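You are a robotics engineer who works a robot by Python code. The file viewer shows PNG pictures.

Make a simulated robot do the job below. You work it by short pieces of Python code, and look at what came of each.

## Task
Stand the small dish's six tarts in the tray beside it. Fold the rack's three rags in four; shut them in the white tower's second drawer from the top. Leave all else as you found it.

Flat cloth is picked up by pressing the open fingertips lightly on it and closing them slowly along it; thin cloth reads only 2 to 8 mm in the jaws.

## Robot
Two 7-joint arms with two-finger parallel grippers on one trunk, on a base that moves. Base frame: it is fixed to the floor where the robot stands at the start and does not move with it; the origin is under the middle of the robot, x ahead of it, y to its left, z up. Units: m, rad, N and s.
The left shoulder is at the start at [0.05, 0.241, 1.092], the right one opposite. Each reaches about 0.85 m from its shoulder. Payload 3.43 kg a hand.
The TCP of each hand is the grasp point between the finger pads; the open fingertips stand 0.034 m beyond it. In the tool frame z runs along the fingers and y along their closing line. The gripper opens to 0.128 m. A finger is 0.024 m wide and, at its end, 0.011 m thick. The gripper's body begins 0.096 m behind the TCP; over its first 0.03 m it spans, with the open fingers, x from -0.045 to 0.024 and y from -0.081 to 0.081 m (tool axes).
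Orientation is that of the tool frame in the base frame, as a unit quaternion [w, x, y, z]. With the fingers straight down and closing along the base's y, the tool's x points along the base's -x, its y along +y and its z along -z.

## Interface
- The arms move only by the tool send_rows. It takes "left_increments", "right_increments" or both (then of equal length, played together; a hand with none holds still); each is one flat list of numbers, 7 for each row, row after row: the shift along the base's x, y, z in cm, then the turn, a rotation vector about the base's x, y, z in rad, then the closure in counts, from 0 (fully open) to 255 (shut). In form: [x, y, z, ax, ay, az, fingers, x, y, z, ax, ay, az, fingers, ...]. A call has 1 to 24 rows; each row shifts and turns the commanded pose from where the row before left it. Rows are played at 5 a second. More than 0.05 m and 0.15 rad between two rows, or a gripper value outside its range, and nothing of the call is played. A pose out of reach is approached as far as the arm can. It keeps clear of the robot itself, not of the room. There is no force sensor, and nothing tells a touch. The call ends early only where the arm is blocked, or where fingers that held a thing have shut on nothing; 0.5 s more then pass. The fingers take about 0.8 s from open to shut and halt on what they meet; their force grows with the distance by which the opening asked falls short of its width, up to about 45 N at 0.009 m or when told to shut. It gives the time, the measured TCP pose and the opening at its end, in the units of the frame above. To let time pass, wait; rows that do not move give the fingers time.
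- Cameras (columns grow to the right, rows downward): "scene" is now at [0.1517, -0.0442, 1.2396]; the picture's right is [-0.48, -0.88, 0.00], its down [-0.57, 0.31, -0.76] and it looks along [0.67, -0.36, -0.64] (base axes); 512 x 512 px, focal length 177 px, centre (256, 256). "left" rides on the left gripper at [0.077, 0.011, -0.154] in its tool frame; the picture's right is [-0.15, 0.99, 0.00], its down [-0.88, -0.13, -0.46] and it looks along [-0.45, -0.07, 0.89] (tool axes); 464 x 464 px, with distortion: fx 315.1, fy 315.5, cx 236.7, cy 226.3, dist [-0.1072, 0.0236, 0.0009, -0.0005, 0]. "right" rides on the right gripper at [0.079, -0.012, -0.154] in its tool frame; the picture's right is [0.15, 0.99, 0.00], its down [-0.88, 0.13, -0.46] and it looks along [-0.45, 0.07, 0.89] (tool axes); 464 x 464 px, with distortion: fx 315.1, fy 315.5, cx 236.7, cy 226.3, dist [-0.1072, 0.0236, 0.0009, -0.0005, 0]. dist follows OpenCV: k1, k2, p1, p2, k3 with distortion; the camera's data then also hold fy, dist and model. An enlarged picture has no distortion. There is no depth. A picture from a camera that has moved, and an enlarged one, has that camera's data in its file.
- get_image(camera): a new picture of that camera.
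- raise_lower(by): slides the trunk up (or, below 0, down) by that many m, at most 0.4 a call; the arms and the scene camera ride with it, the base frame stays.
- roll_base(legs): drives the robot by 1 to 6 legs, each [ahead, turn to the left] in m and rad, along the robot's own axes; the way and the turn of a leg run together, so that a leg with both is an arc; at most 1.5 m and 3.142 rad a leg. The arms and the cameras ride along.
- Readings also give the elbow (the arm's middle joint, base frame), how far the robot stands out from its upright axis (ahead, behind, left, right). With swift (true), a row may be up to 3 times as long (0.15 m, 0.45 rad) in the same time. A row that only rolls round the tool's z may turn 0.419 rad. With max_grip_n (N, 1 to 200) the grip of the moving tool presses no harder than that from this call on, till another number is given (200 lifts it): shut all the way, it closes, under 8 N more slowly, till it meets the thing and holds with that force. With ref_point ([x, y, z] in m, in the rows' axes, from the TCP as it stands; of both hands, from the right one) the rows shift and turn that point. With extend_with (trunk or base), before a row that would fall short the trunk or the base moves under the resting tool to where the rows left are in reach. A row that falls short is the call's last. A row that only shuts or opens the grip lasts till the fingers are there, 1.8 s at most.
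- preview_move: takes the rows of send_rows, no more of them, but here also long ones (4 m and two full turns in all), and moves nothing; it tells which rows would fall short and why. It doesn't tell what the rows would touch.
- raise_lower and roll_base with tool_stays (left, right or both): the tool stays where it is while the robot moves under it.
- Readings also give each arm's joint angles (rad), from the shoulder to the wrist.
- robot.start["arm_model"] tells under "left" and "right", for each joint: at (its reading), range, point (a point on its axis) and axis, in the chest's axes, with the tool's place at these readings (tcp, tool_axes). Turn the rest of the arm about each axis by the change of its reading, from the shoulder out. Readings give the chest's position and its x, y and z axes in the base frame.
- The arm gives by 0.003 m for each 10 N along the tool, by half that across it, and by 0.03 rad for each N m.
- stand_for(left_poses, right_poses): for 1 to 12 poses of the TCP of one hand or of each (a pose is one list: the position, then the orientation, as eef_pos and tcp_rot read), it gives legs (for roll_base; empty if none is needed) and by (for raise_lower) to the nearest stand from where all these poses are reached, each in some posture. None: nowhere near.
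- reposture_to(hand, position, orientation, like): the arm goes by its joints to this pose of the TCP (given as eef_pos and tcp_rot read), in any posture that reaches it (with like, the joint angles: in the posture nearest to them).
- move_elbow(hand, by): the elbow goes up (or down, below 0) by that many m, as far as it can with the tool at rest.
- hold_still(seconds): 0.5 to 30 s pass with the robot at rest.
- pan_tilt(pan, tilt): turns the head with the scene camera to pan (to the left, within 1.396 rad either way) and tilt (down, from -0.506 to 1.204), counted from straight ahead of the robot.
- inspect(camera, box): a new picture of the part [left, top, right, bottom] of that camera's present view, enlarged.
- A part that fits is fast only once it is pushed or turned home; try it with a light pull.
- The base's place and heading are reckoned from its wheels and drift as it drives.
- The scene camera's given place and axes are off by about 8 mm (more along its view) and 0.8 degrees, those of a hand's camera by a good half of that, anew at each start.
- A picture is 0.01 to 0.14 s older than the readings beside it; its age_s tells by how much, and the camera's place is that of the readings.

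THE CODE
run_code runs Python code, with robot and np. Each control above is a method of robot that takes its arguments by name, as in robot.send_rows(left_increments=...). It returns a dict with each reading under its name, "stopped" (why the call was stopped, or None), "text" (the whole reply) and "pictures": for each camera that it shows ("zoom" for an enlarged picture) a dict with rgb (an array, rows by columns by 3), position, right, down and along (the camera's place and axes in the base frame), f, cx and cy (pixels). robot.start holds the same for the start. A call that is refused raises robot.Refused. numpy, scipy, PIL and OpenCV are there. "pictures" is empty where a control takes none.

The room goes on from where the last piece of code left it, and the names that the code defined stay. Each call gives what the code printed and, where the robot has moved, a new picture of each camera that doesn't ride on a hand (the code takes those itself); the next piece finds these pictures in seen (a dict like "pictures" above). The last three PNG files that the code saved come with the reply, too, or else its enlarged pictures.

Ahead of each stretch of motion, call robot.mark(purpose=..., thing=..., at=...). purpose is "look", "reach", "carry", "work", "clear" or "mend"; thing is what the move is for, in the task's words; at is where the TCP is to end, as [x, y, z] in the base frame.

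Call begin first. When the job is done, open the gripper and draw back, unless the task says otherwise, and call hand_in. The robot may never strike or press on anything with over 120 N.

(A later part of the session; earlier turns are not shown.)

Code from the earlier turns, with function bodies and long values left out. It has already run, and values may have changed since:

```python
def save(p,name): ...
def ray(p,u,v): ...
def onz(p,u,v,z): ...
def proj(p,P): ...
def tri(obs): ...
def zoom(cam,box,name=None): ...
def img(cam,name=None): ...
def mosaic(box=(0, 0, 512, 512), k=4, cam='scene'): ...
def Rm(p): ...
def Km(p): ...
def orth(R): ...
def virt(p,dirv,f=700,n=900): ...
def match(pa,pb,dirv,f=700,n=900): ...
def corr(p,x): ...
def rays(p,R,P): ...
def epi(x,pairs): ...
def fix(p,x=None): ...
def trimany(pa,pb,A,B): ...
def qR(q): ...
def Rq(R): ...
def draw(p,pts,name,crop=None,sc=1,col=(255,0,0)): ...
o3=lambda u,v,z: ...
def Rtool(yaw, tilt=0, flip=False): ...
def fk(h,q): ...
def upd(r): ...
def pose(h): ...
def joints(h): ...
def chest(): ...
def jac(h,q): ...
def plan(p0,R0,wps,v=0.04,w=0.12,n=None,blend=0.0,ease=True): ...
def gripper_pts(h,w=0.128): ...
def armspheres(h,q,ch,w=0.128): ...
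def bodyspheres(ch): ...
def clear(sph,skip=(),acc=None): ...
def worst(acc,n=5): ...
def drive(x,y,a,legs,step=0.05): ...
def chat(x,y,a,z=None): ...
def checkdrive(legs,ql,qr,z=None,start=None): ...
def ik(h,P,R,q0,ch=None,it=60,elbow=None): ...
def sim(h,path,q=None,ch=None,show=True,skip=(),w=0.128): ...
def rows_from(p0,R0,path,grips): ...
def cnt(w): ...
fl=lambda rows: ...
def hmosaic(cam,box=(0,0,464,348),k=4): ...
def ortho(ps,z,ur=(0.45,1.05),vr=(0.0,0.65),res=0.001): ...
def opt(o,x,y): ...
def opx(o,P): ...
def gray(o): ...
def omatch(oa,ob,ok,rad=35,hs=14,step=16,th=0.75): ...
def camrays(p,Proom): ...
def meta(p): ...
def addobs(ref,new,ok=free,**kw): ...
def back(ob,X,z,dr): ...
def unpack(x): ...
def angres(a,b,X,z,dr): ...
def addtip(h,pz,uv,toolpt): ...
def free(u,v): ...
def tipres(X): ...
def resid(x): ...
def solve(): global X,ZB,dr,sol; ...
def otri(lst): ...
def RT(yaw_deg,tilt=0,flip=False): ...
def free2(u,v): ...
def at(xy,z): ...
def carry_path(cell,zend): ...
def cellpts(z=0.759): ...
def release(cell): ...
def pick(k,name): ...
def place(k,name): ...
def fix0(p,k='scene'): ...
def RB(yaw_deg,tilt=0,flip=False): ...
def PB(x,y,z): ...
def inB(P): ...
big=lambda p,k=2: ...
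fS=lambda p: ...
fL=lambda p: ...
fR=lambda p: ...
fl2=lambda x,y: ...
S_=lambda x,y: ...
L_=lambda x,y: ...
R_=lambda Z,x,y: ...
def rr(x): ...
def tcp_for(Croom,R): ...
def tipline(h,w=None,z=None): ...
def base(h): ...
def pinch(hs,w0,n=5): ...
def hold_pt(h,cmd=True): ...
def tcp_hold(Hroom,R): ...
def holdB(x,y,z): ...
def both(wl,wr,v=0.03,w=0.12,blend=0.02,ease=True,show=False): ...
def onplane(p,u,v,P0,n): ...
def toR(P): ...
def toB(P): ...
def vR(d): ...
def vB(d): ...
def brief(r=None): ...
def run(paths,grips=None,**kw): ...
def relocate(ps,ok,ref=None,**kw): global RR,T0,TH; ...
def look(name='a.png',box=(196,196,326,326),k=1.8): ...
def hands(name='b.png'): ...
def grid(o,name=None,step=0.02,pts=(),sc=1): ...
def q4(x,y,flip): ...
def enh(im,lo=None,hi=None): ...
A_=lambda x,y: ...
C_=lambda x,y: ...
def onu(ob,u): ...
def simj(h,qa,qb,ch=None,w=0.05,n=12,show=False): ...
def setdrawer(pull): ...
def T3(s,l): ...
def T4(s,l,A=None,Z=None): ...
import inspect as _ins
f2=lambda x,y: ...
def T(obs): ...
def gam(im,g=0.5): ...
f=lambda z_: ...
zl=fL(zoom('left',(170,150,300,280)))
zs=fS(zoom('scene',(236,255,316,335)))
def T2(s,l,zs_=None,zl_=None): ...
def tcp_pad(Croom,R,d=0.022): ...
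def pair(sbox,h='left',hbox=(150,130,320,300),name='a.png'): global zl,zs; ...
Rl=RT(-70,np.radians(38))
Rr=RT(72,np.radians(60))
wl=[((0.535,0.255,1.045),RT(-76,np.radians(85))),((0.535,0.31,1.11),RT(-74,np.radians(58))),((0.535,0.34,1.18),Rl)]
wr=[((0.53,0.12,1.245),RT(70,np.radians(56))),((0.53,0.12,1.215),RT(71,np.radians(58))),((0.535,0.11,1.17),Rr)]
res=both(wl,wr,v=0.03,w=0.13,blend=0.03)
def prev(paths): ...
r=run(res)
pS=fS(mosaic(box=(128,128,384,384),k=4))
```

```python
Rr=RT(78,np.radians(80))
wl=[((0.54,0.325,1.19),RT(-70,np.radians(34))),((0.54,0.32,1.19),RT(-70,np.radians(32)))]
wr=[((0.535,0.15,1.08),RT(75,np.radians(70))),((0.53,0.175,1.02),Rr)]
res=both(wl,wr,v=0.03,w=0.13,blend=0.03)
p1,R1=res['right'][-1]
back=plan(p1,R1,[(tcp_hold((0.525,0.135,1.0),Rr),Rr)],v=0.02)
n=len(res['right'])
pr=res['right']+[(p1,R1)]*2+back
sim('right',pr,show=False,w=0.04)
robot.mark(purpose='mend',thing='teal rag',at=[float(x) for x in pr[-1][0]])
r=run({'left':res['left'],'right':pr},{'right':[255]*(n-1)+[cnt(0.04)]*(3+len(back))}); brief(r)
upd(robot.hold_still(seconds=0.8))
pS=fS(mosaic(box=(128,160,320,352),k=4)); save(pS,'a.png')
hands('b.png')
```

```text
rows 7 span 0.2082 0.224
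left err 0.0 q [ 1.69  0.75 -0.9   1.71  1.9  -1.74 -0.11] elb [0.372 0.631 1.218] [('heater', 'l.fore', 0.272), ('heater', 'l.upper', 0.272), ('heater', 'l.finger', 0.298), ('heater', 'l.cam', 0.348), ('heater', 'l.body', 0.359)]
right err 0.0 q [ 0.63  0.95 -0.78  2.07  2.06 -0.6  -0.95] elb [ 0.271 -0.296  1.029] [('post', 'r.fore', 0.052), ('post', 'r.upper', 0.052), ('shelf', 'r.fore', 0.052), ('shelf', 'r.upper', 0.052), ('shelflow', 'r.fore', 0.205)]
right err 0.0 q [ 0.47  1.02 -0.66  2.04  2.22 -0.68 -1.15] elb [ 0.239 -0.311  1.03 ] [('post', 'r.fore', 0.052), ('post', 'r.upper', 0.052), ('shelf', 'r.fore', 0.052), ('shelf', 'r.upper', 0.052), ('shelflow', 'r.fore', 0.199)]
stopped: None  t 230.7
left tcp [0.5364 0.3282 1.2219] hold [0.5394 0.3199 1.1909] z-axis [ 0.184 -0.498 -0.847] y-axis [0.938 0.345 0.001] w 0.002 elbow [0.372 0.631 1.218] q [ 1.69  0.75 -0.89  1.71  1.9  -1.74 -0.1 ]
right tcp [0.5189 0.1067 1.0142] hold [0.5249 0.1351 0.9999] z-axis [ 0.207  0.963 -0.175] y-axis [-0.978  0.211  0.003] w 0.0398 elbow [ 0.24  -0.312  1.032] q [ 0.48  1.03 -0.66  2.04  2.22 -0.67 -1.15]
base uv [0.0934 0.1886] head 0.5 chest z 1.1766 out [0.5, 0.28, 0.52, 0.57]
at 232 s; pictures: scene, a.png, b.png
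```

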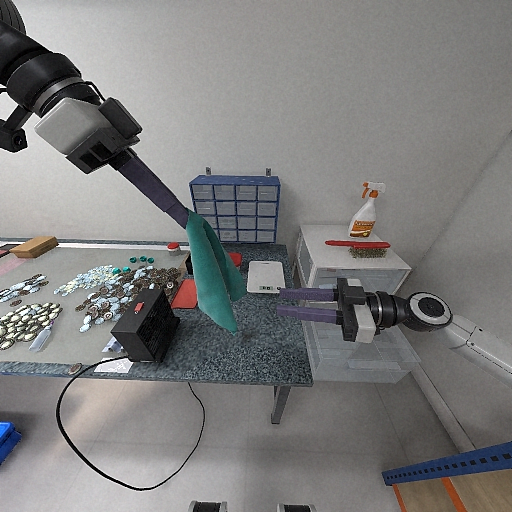

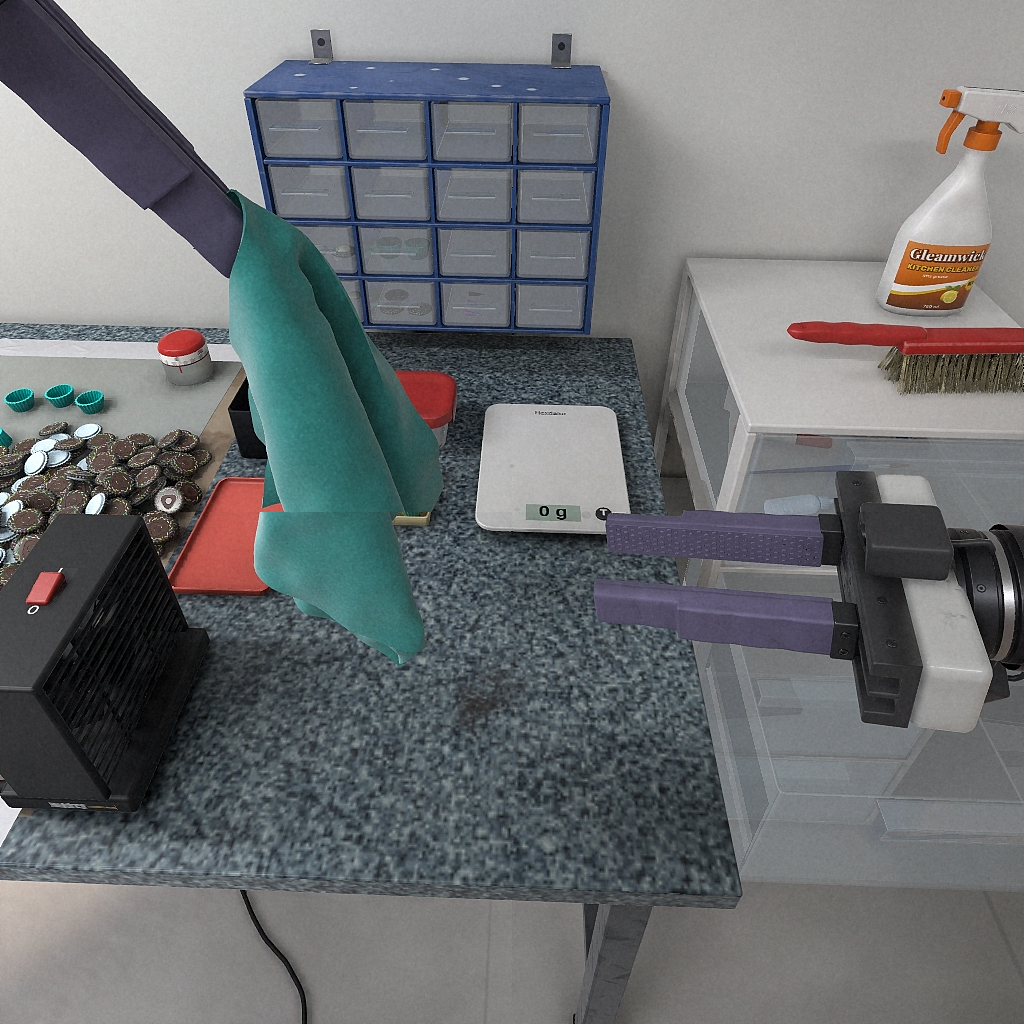

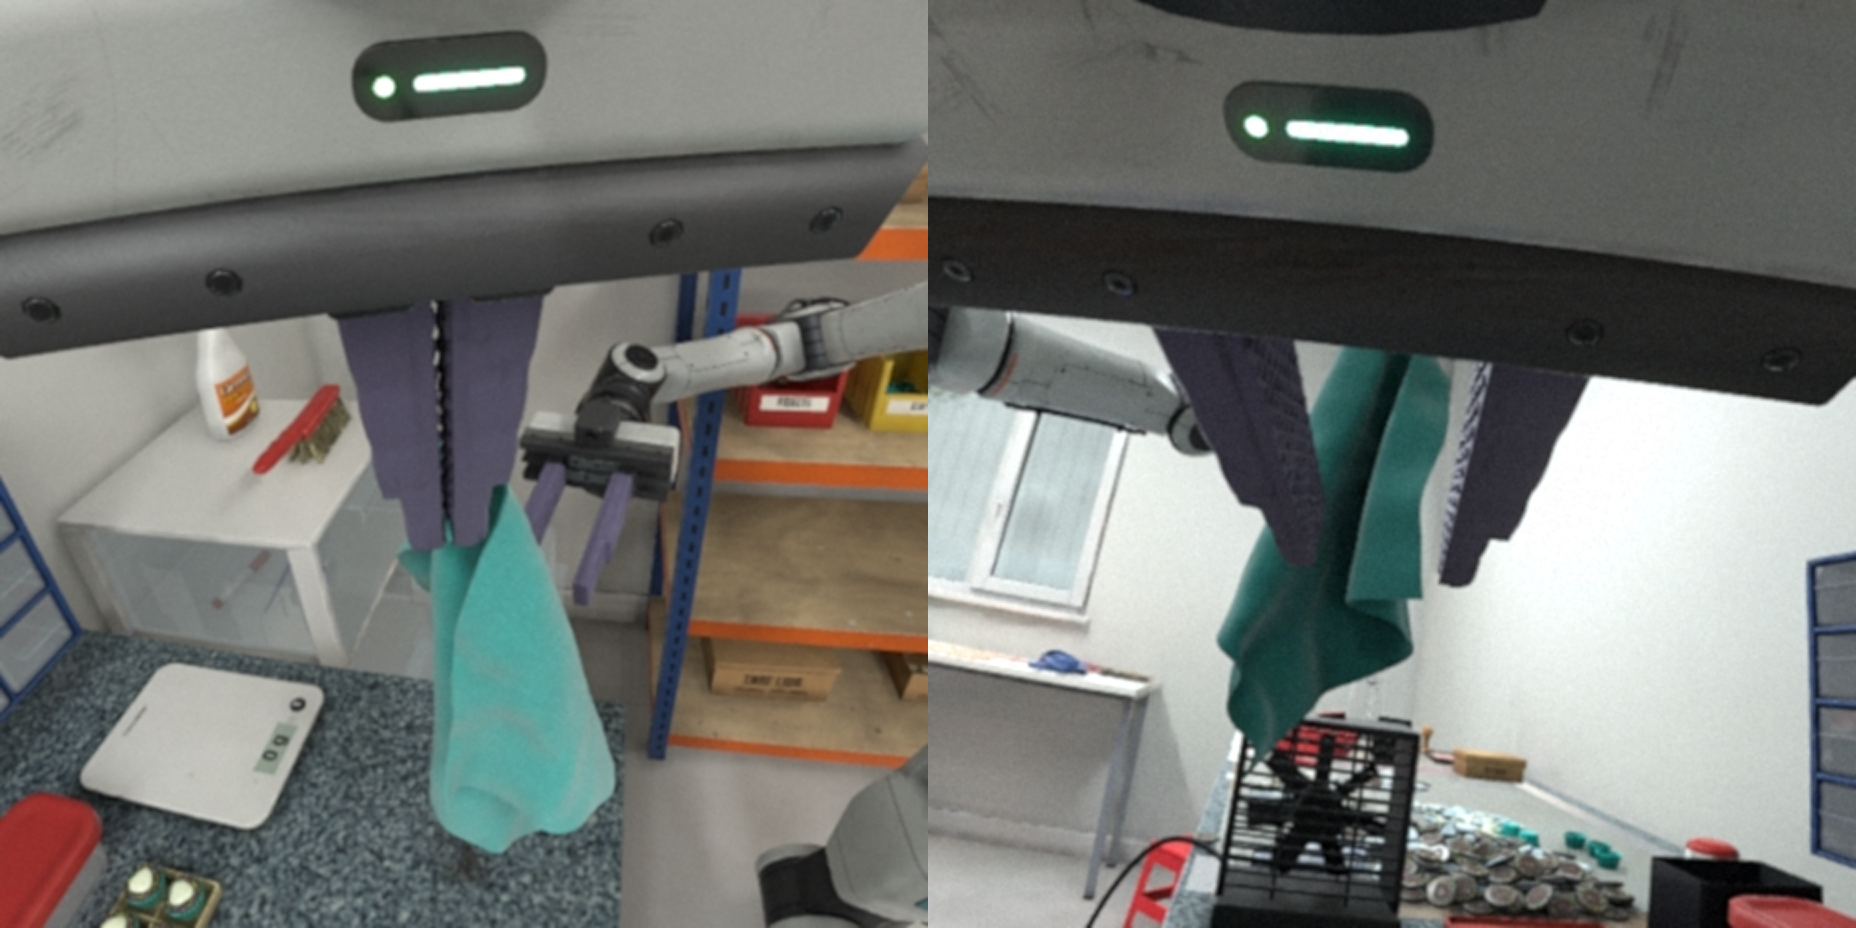

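```python
import time; time.sleep(2.5)
pair((165,200,295,330),'right',(170,60,390,280))
zl2=fL(zoom('left',(100,20,320,240))); save(np.ascontiguousarray(big(zl2,2)[::-1,::-1]),'b.png')
```

```text
at 236 s; pictures: a.png, b.png
```

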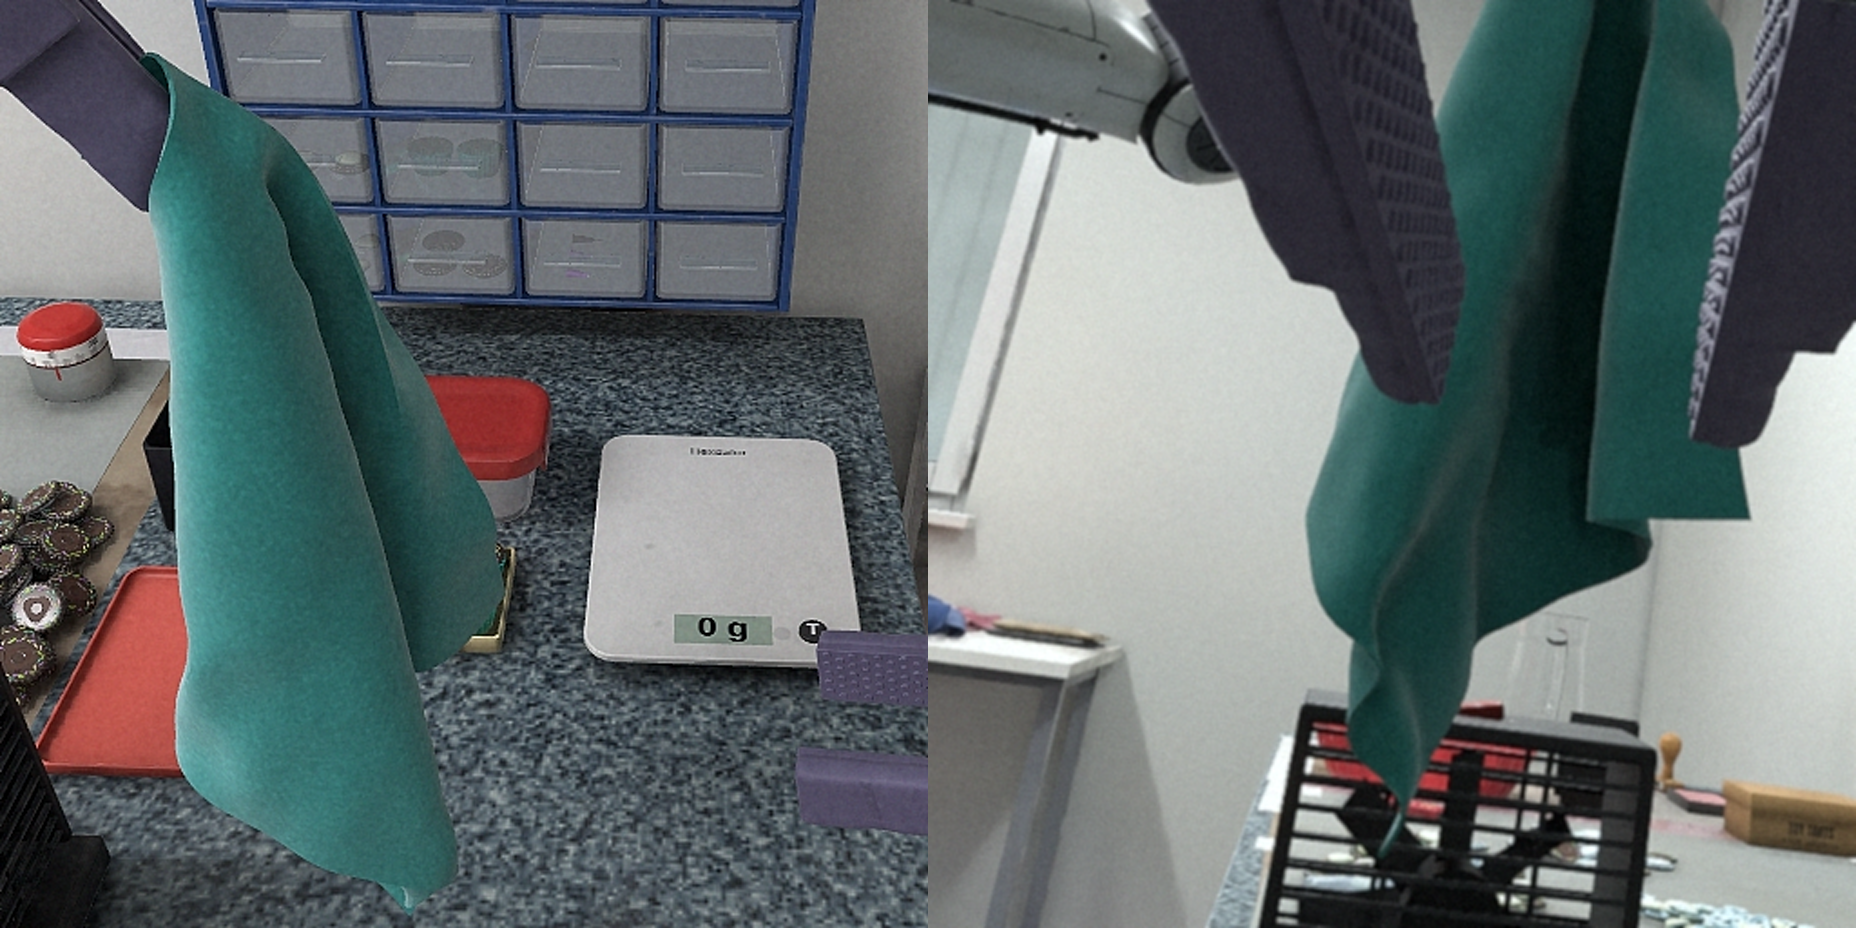

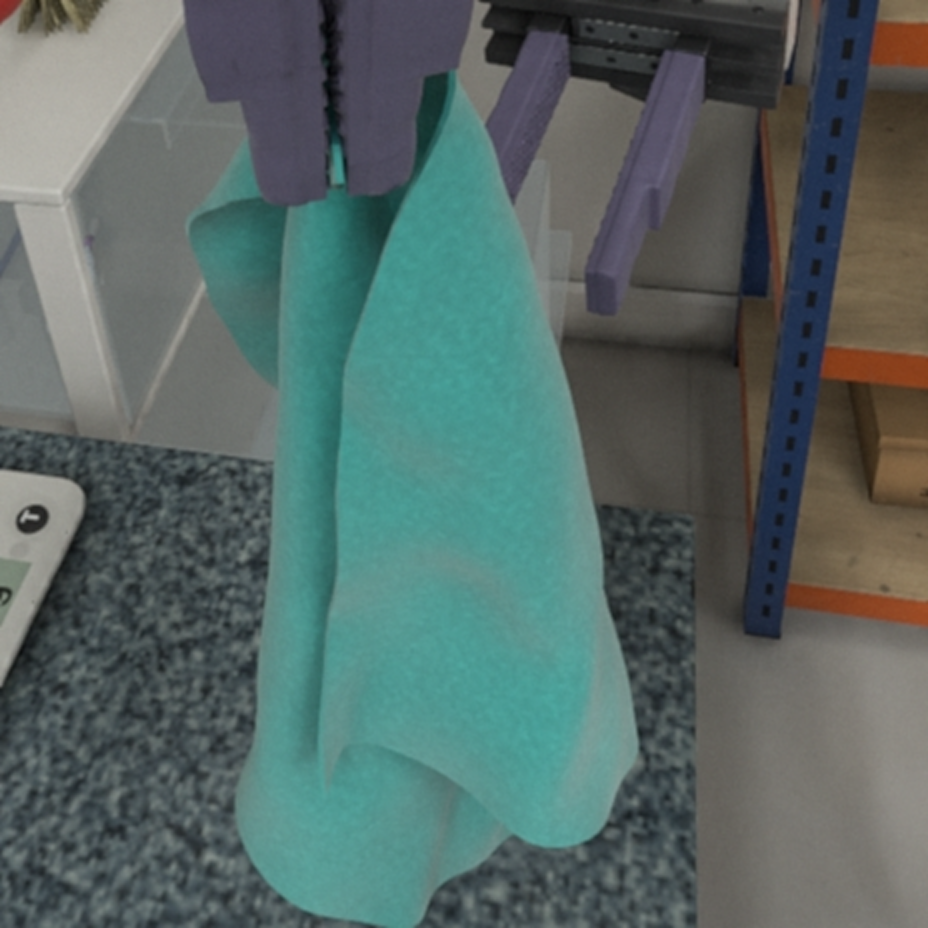

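```python
def hp(z_,x,y): 
    k=z_['rgb'].shape[0]/928
    return (z_,(927-x+.5)*k-.5,(927-y+.5)*k-.5)
def sp(z_,x,y):
    k=z_['rgb'].shape[0]/928
    return (z_,(x+.5)*k-.5,(y+.5)*k-.5)
print('c2',T([hp(zl,1750-928,518),hp(zl2,190,222)]))
print('ridge',T([hp(zl,1588-928,520),sp(zs,500,600)]))
print('bottom',T([hp(zl,1380-928,860),sp(zs,410,912)]))
print('fold',T([hp(zl,1650-928,560),hp(zl2,238,800)]),T([hp(zl,1650-928,560),hp(zl2,280,390)]))
o=np.array(zl['position']); d=ray(*hp(zl,1750-928,518)); d=d[1] if isinstance(d,tuple) else d
for t in (0.26,0.28,0.3,0.32,0.34,0.36,0.38):
    P=o+d*t; print(toR(P).round(3), (927-proj(zl2,P)*2).round(0), (proj(zs,P)*928/512).round(0), round(float(np.linalg.norm(toR(P)-hold_pt('left'))),3))
```

```text
c2 (array([0.609, 0.186, 1.022]), array([0.0441, 0.0441]))
ridge (array([0.565, 0.248, 1.   ]), array([0.016, 0.016]))
bottom (array([0.52 , 0.278, 0.903]), array([0.0013, 0.0013]))
fold (array([0.586, 0.321, 0.984]), array([0.0014, 0.0014])) (array([0.583, 0.207, 0.993]), array([0.0254, 0.0254]))
[0.573 0.18  0.99 ] [[387. 386.]] [[680. 653.]] 0.247
[0.579 0.199 0.991] [[359. 423.]] [[629. 636.]] 0.236
[0.585 0.218 0.993] [[328. 462.]] [[578. 620.]] 0.226
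[0.591 0.237 0.995] [[294. 504.]] [[528. 604.]] 0.218
[0.597 0.256 0.996] [[258. 550.]] [[480. 588.]] 0.212
[0.603 0.275 0.998] [[219. 599.]] [[432. 572.]] 0.207
[0.609 0.294 1.   ] [[177. 653.]] [[384. 557.]] 0.204
at 236 s; pictures: none, as the robot has not moved
```

```python
print([ (np.round(j['range'],2)).tolist() for j in (robot.start['arm_model']['left']['joints'] if isinstance(robot.start['arm_model']['left'],dict) and 'joints' in robot.start['arm_model']['left'] else [])], list(robot.start['arm_model']['left'].keys()) if isinstance(robot.start['arm_model']['left'],dict) else 0)
for H,yaw,tilt in [((0.50,0.32,1.16),-140,28),((0.50,0.32,1.16),-135,20),((0.48,0.33,1.15),-145,30)]:
    Rl=RT(yaw,np.radians(tilt))
    pl=plan(*base('left'),[(tcp_hold(H,Rl),Rl)],v=0.03,w=0.11)
    sim('left',pl,show=False,w=0.01); prev({'left':pl})
```

```text
[] ['at', 'range', 'point', 'axis', 'slides', 'tcp', 'tool_axes']
left err 0.0 q [ 1.88  0.57 -1.32  1.34  2.29 -1.99 -1.37] elb [0.396 0.581 1.264] [('heater', 'l.fore', 0.251), ('heater', 'l.upper', 0.251), ('heater', 'l.finger', 0.285), ('heater', 'l.body', 0.355), ('heater', 'l.cam', 0.36)]
every row is in reach
left err 0.0 q [ 1.87  0.57 -1.24  1.45  2.17 -1.99 -1.21] elb [0.396 0.582 1.263] [('heater', 'l.fore', 0.258), ('heater', 'l.upper', 0.258), ('heater', 'l.finger', 0.285), ('heater', 'l.body', 0.365), ('heater', 'l.cam', 0.374)]
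every row is in reach
left err 0.0 q [ 1.87  0.62 -1.35  1.41  2.34 -1.99 -1.43] elb [0.39  0.594 1.258] [('heater', 'l.fore', 0.246), ('heater', 'l.upper', 0.246), ('heater', 'l.finger', 0.271), ('heater', 'l.body', 0.34), ('heater', 'l.cam', 0.344)]
every row is in reach
at 239 s; pictures: scene
```

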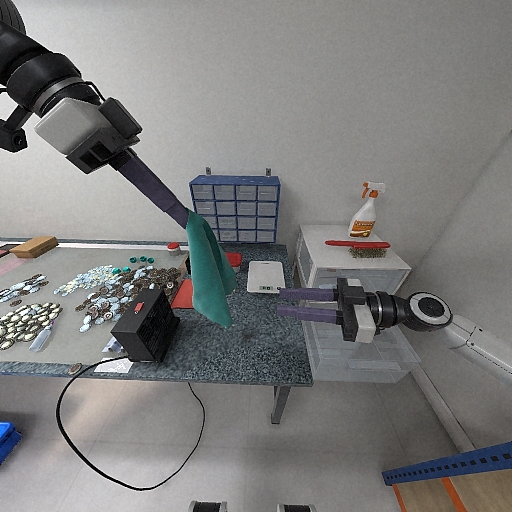

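```python
Rl=RT(-138,np.radians(28)); Rr=RT(98,np.radians(82))
pl=plan(*base('left'),[(tcp_hold((0.51,0.325,1.16),Rl),Rl)],n=14)
pr=plan(*base('right'),[(tcp_hold((0.485,0.165,0.965),Rr),Rr)],n=14)
sim('right',pr,show=False,w=0.04)
robot.mark(purpose='mend',thing='teal rag corner',at=[float(x) for x in pr[-1][0]])
r=run({'left':pl,'right':pr}); brief(r)
def swing(box,n=6,dt=0.2):
    c=[]
    for i in range(n):
        im=robot.inspect(camera='scene',box=list(box))['pictures']['zoom']['rgb'].astype(int)
        m=(im[...,1]-im[...,0]>35); ys,xs=np.nonzero(m); c.append((xs.mean(),ys.mean())); time.sleep(dt)
    print(np.round(c,1).T)
swing((165,200,295,330))
pair((165,215,295,345),'right',(130,60,350,280))
```

```text
right err 0.0 q [ 0.55  0.81 -0.73  1.79  2.3  -1.07 -1.38] elb [ 0.276 -0.267  0.993] [('post', 'r.fore', 0.078), ('post', 'r.upper', 0.078), ('shelf', 'r.fore', 0.079), ('shelf', 'r.upper', 0.079), ('bench', 'r.cam', 0.157)]
right off by mm [ 1.   0.3 -0.7]
stopped: None  t 242.6
left tcp [0.5144 0.329  1.1923] hold [0.5095 0.3246 1.1607] z-axis [-0.349 -0.314 -0.883] y-axis [ 0.672 -0.741 -0.002] w 0.002 elbow [0.394 0.582 1.269] q [ 1.91  0.57 -1.37  1.3   2.3  -1.98 -1.39]
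right tcp [0.4901 0.1361 0.9775] hold [0.486  0.1653 0.9643] z-axis [-0.138  0.981 -0.138] y-axis [-0.99  -0.139 -0.003] w 0.0398 elbow [ 0.276 -0.266  0.991] q [ 0.55  0.8  -0.73  1.78  2.3  -1.08 -1.38]
base uv [0.0934 0.1886] head 0.5 chest z 1.1756 out [0.57, 0.28, 0.46, 0.53]
[[103.1 100.   99.1 100.7 103.3 103.3]
 [346.8 347.6 346.8 346.1 346.9 347.4]]
at 244 s; pictures: scene, a.png
```

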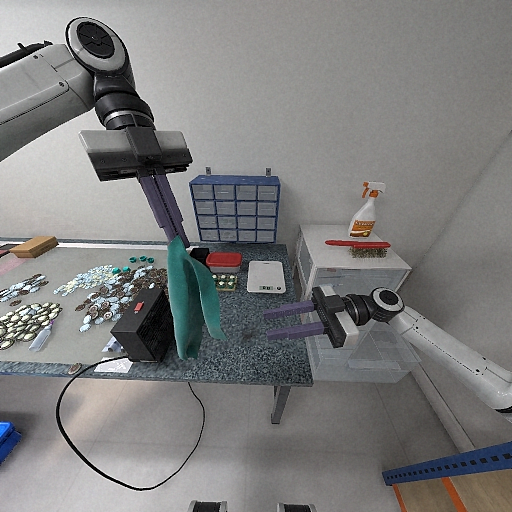

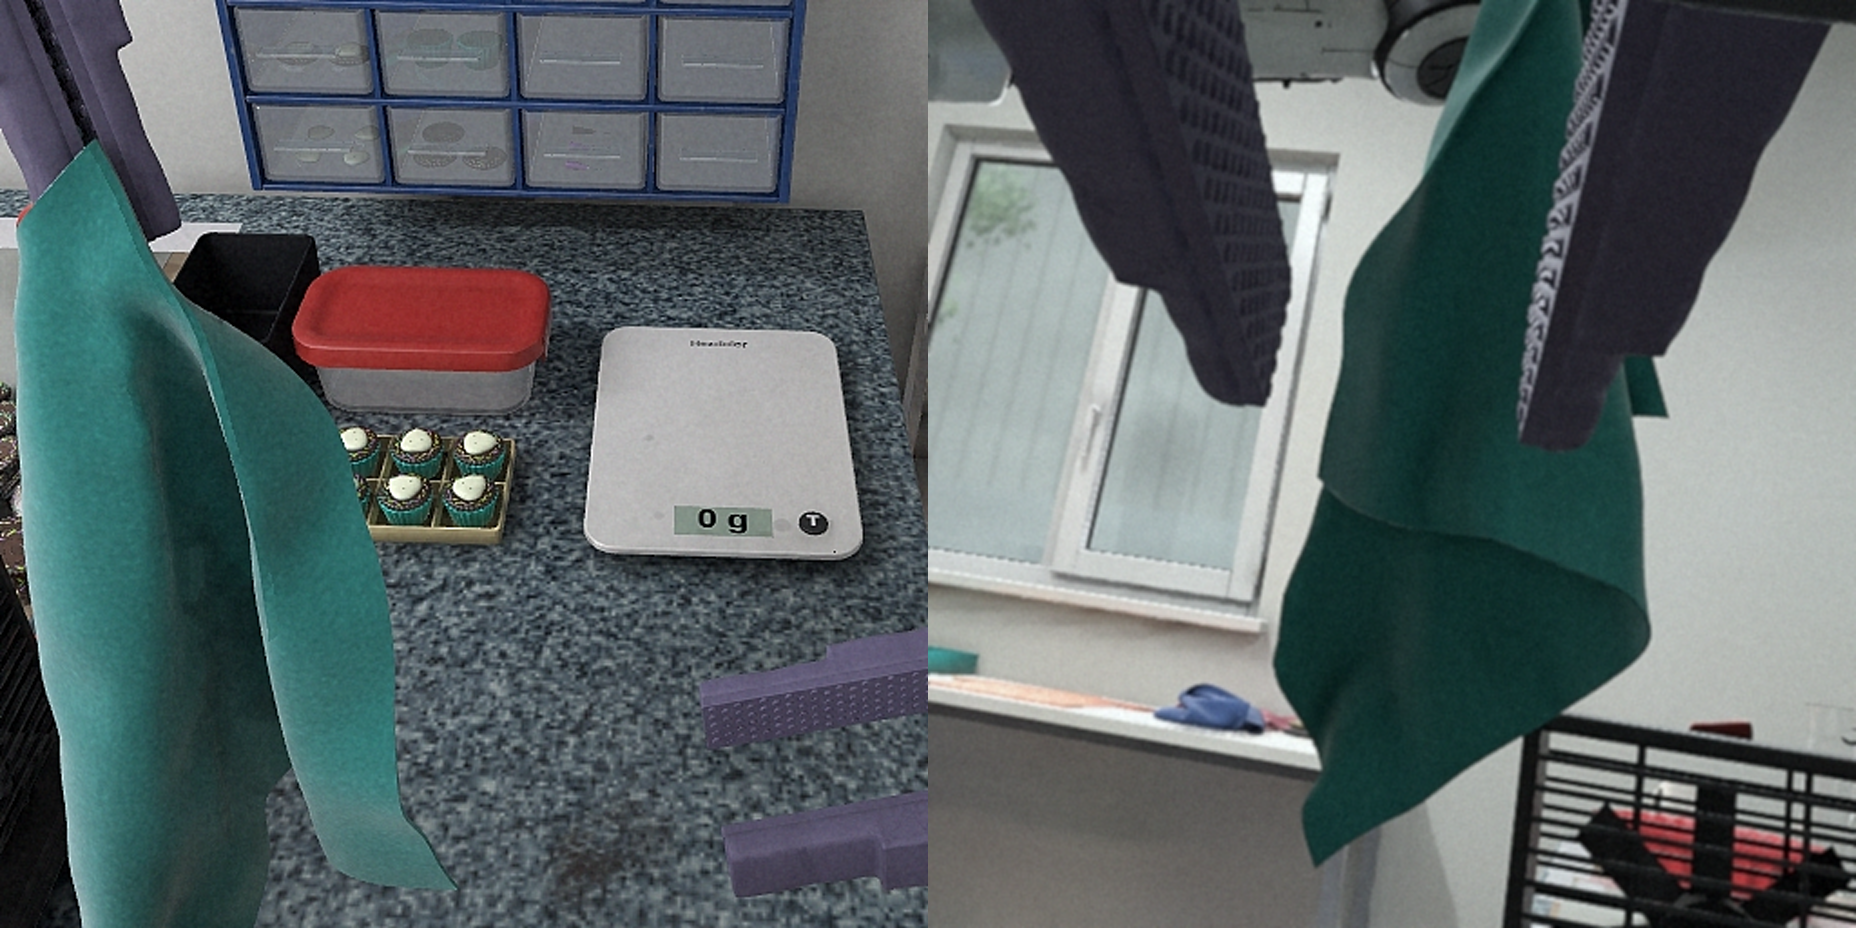

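```python
def TT(s,l): return T([sp(zs,*s),hp(zl,l[0]-928,l[1])])
print(TT((458,890),(1320,480)),TT((458,890),(1316,866)),TT((345,880),(1320,480)),TT((345,880),(1400,525)),TT((405,815),(1380,520)))
pair((190,290,250,350),'right',(210,120,310,220))
zl2=fL(zoom('left',(60,0,360,300))); save(np.ascontiguousarray(big(zl2,2)[::-1,::-1]),'b.png')
```

```text
(array([0.457, 0.246, 0.961]), array([0.0001, 0.0001])) (array([0.48 , 0.253, 0.891]), array([0.0138, 0.0138])) (array([0.452, 0.278, 0.966]), array([0.0036, 0.0036])) (array([0.467, 0.283, 0.955]), array([0.0037, 0.0037])) (array([0.474, 0.265, 0.959]), array([0.007, 0.007]))
at 244 s; pictures: a.png, b.png
```

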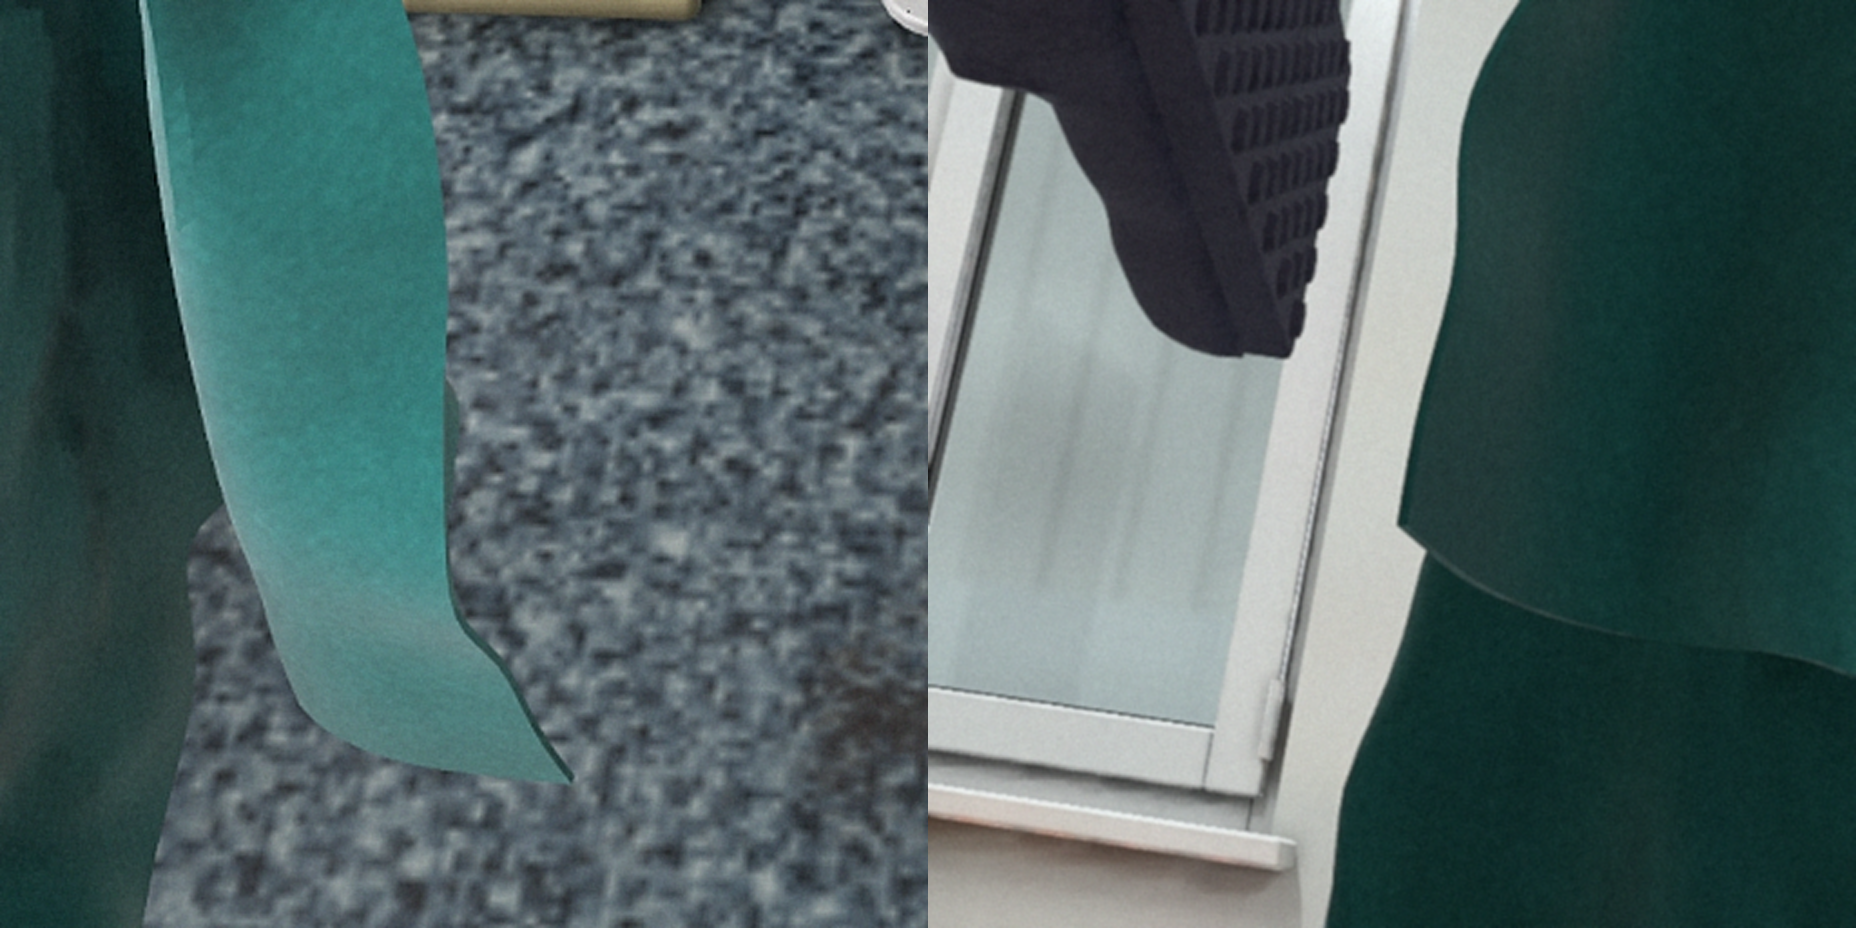

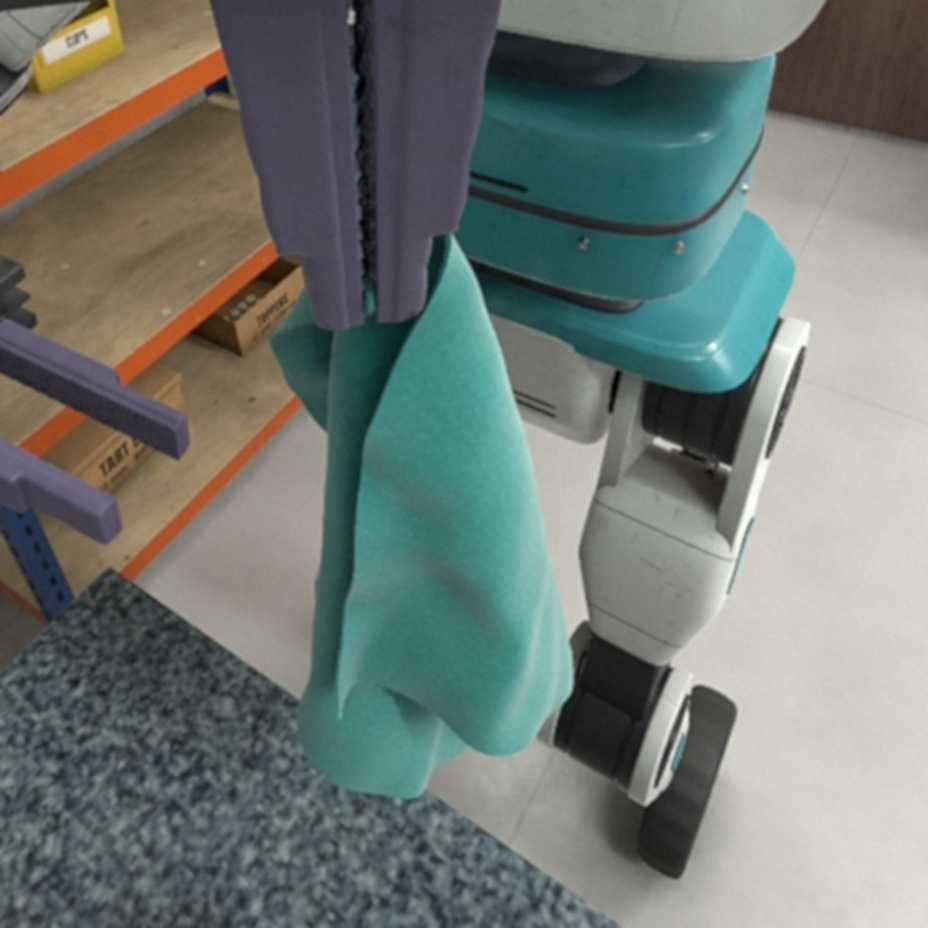

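```python
print(TT((572,782),(1398,525)),TT((455,612),(1425,385)),TT((445,300),(1460,150)))
Rr=RT(88,np.radians(98))
g=tcp_pad((0.460,0.257,0.974),Rr); pre=g-Rr[:,2]*0.04
pr=plan(*base('right'),[(pre,Rr),(g,Rr)],v=0.018,w=0.11,blend=0.02)
sim('right',pr,show=False,w=0.04)
robot.mark(purpose='mend',thing='teal rag corner',at=[float(x) for x in g])
r=run({'right':pr},{'right':cnt(0.032)}); brief(r)
pair((190,290,260,360),'right',(150,130,320,300))
```

```text
(array([0.455, 0.25 , 0.961]), array([0.0003, 0.0003])) (array([0.458, 0.265, 0.982]), array([0.008, 0.008])) (array([0.467, 0.265, 1.016]), array([0.0207, 0.0207]))
right err 0.0 q [ 0.29  0.57 -0.76  1.88  2.27 -0.72 -1.57] elb [ 0.237 -0.208  0.922] [('bench', 'r.cam', 0.096), ('post', 'r.fore', 0.107), ('post', 'r.upper', 0.107), ('leg', 'r.cam', 0.125), ('bench', 'r.wrist', 0.141)]
stopped: None  t 246.3
left tcp [0.5144 0.3288 1.1924] hold [0.5095 0.3244 1.1608] z-axis [-0.349 -0.314 -0.883] y-axis [ 0.672 -0.741 -0.002] w 0.002 elbow [0.394 0.582 1.269] q [ 1.91  0.57 -1.37  1.31  2.3  -1.98 -1.39]
right tcp [0.4601 0.2351 0.9703] hold [0.4612 0.2671 0.9658] z-axis [0.033 0.989 0.143] y-axis [-0.999  0.033 -0.001] w 0.0337 elbow [ 0.238 -0.209  0.924] q [ 0.3   0.57 -0.76  1.87  2.29 -0.72 -1.58]
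base uv [0.0934 0.1886] head 0.5 chest z 1.1764 out [0.57, 0.28, 0.46, 0.47]
at 246 s; pictures: scene, a.png
```

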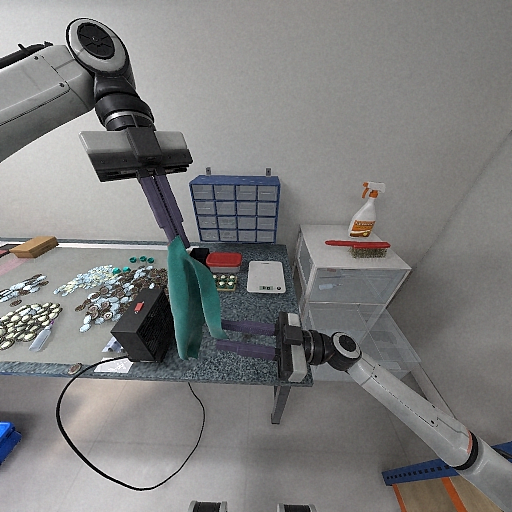

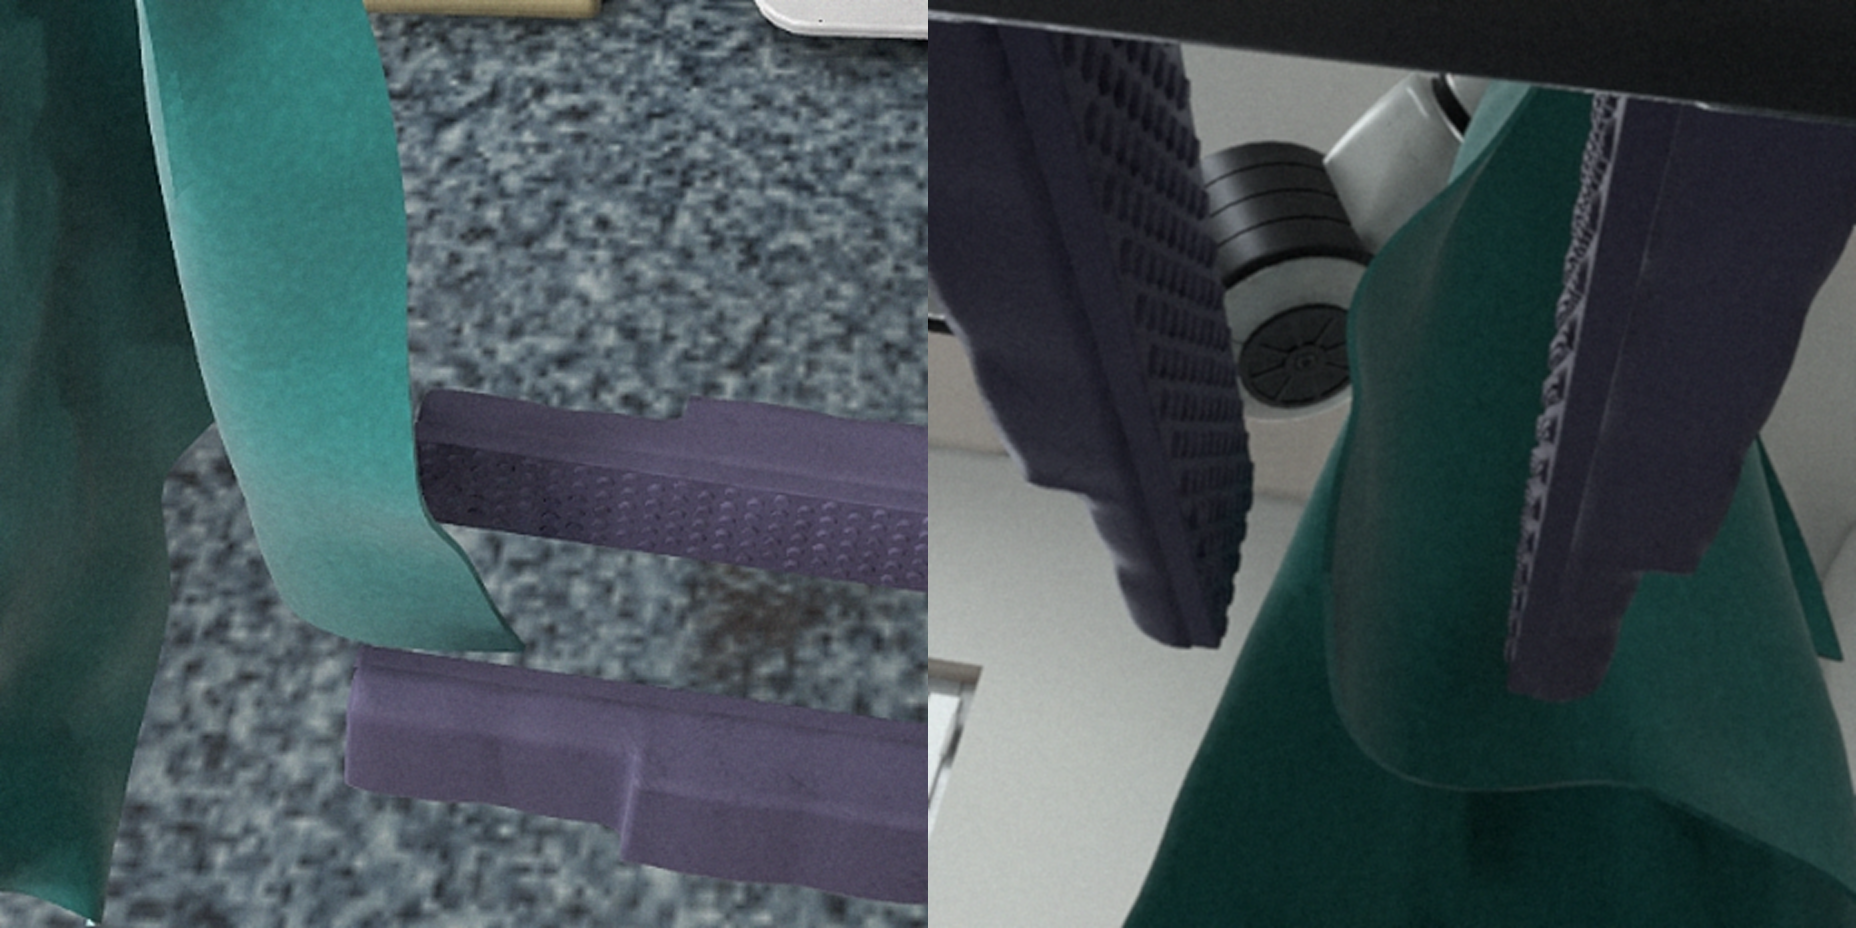

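```python
p0,R0=base('right'); g2=p0+R0[:,2]*0.003
r=run({'right':[(g2,R0),(g2,R0)]},{'right':[cnt(0.026),255]},max_grip_n=15); brief(r)
pair((190,290,260,360),'right',(150,130,320,300))
wl=[((0.47,0.31,1.11),RT(-110,np.radians(24))),((0.435,0.235,1.02),RT(-72,np.radians(18)))]
wr=[((0.445,0.15,0.99),RT(80,np.radians(62))),((0.435,0.035,1.02),RT(72,np.radians(22)))]
res=both(wl,wr,v=0.025,w=0.11,blend=0.04); prev(res)
```

```text
right off by mm [ 0.9  0.4 -1.3]
stopped: None  t 248.6
left tcp [0.5144 0.329  1.1923] hold [0.5095 0.3246 1.1607] z-axis [-0.349 -0.314 -0.883] y-axis [ 0.672 -0.741 -0.002] w 0.002 elbow [0.394 0.582 1.269] q [ 1.91  0.57 -1.37  1.31  2.3  -1.98 -1.39]
right tcp [0.4602 0.2386 0.9701] hold [0.4613 0.2705 0.9656] z-axis [0.032 0.989 0.142] y-axis [-0.999  0.033 -0.   ] w 0.0019 elbow [ 0.239 -0.206  0.922] q [ 0.3   0.56 -0.77  1.87  2.28 -0.72 -1.58]
base uv [0.0934 0.1886] head 0.5 chest z 1.1763 out [0.57, 0.28, 0.46, 0.47]
rows 14 span 0.1679 0.2015
left err 0.0 q [ 1.99  0.66 -1.64  2.19  1.87 -1.23  0.27] elb [0.375 0.604 1.281] [('heater', 'l.finger', 0.257), ('bench', 'l.finger', 0.27), ('heater', 'l.cam', 0.274), ('heater', 'l.body', 0.281), ('heater', 'l.upper', 0.306)]
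right err 0.0 q [ 1.4   1.06 -1.    2.33  1.8  -1.55  0.04] elb [ 0.312 -0.315  1.16 ] [('shelf', 'r.fore', 0.029), ('shelf', 'r.upper', 0.029), ('post', 'r.fore', 0.041), ('post', 'r.upper', 0.041), ('bench', 'r.cam', 0.11)]
every row is in reach
at 249 s; pictures: scene, a.png
```

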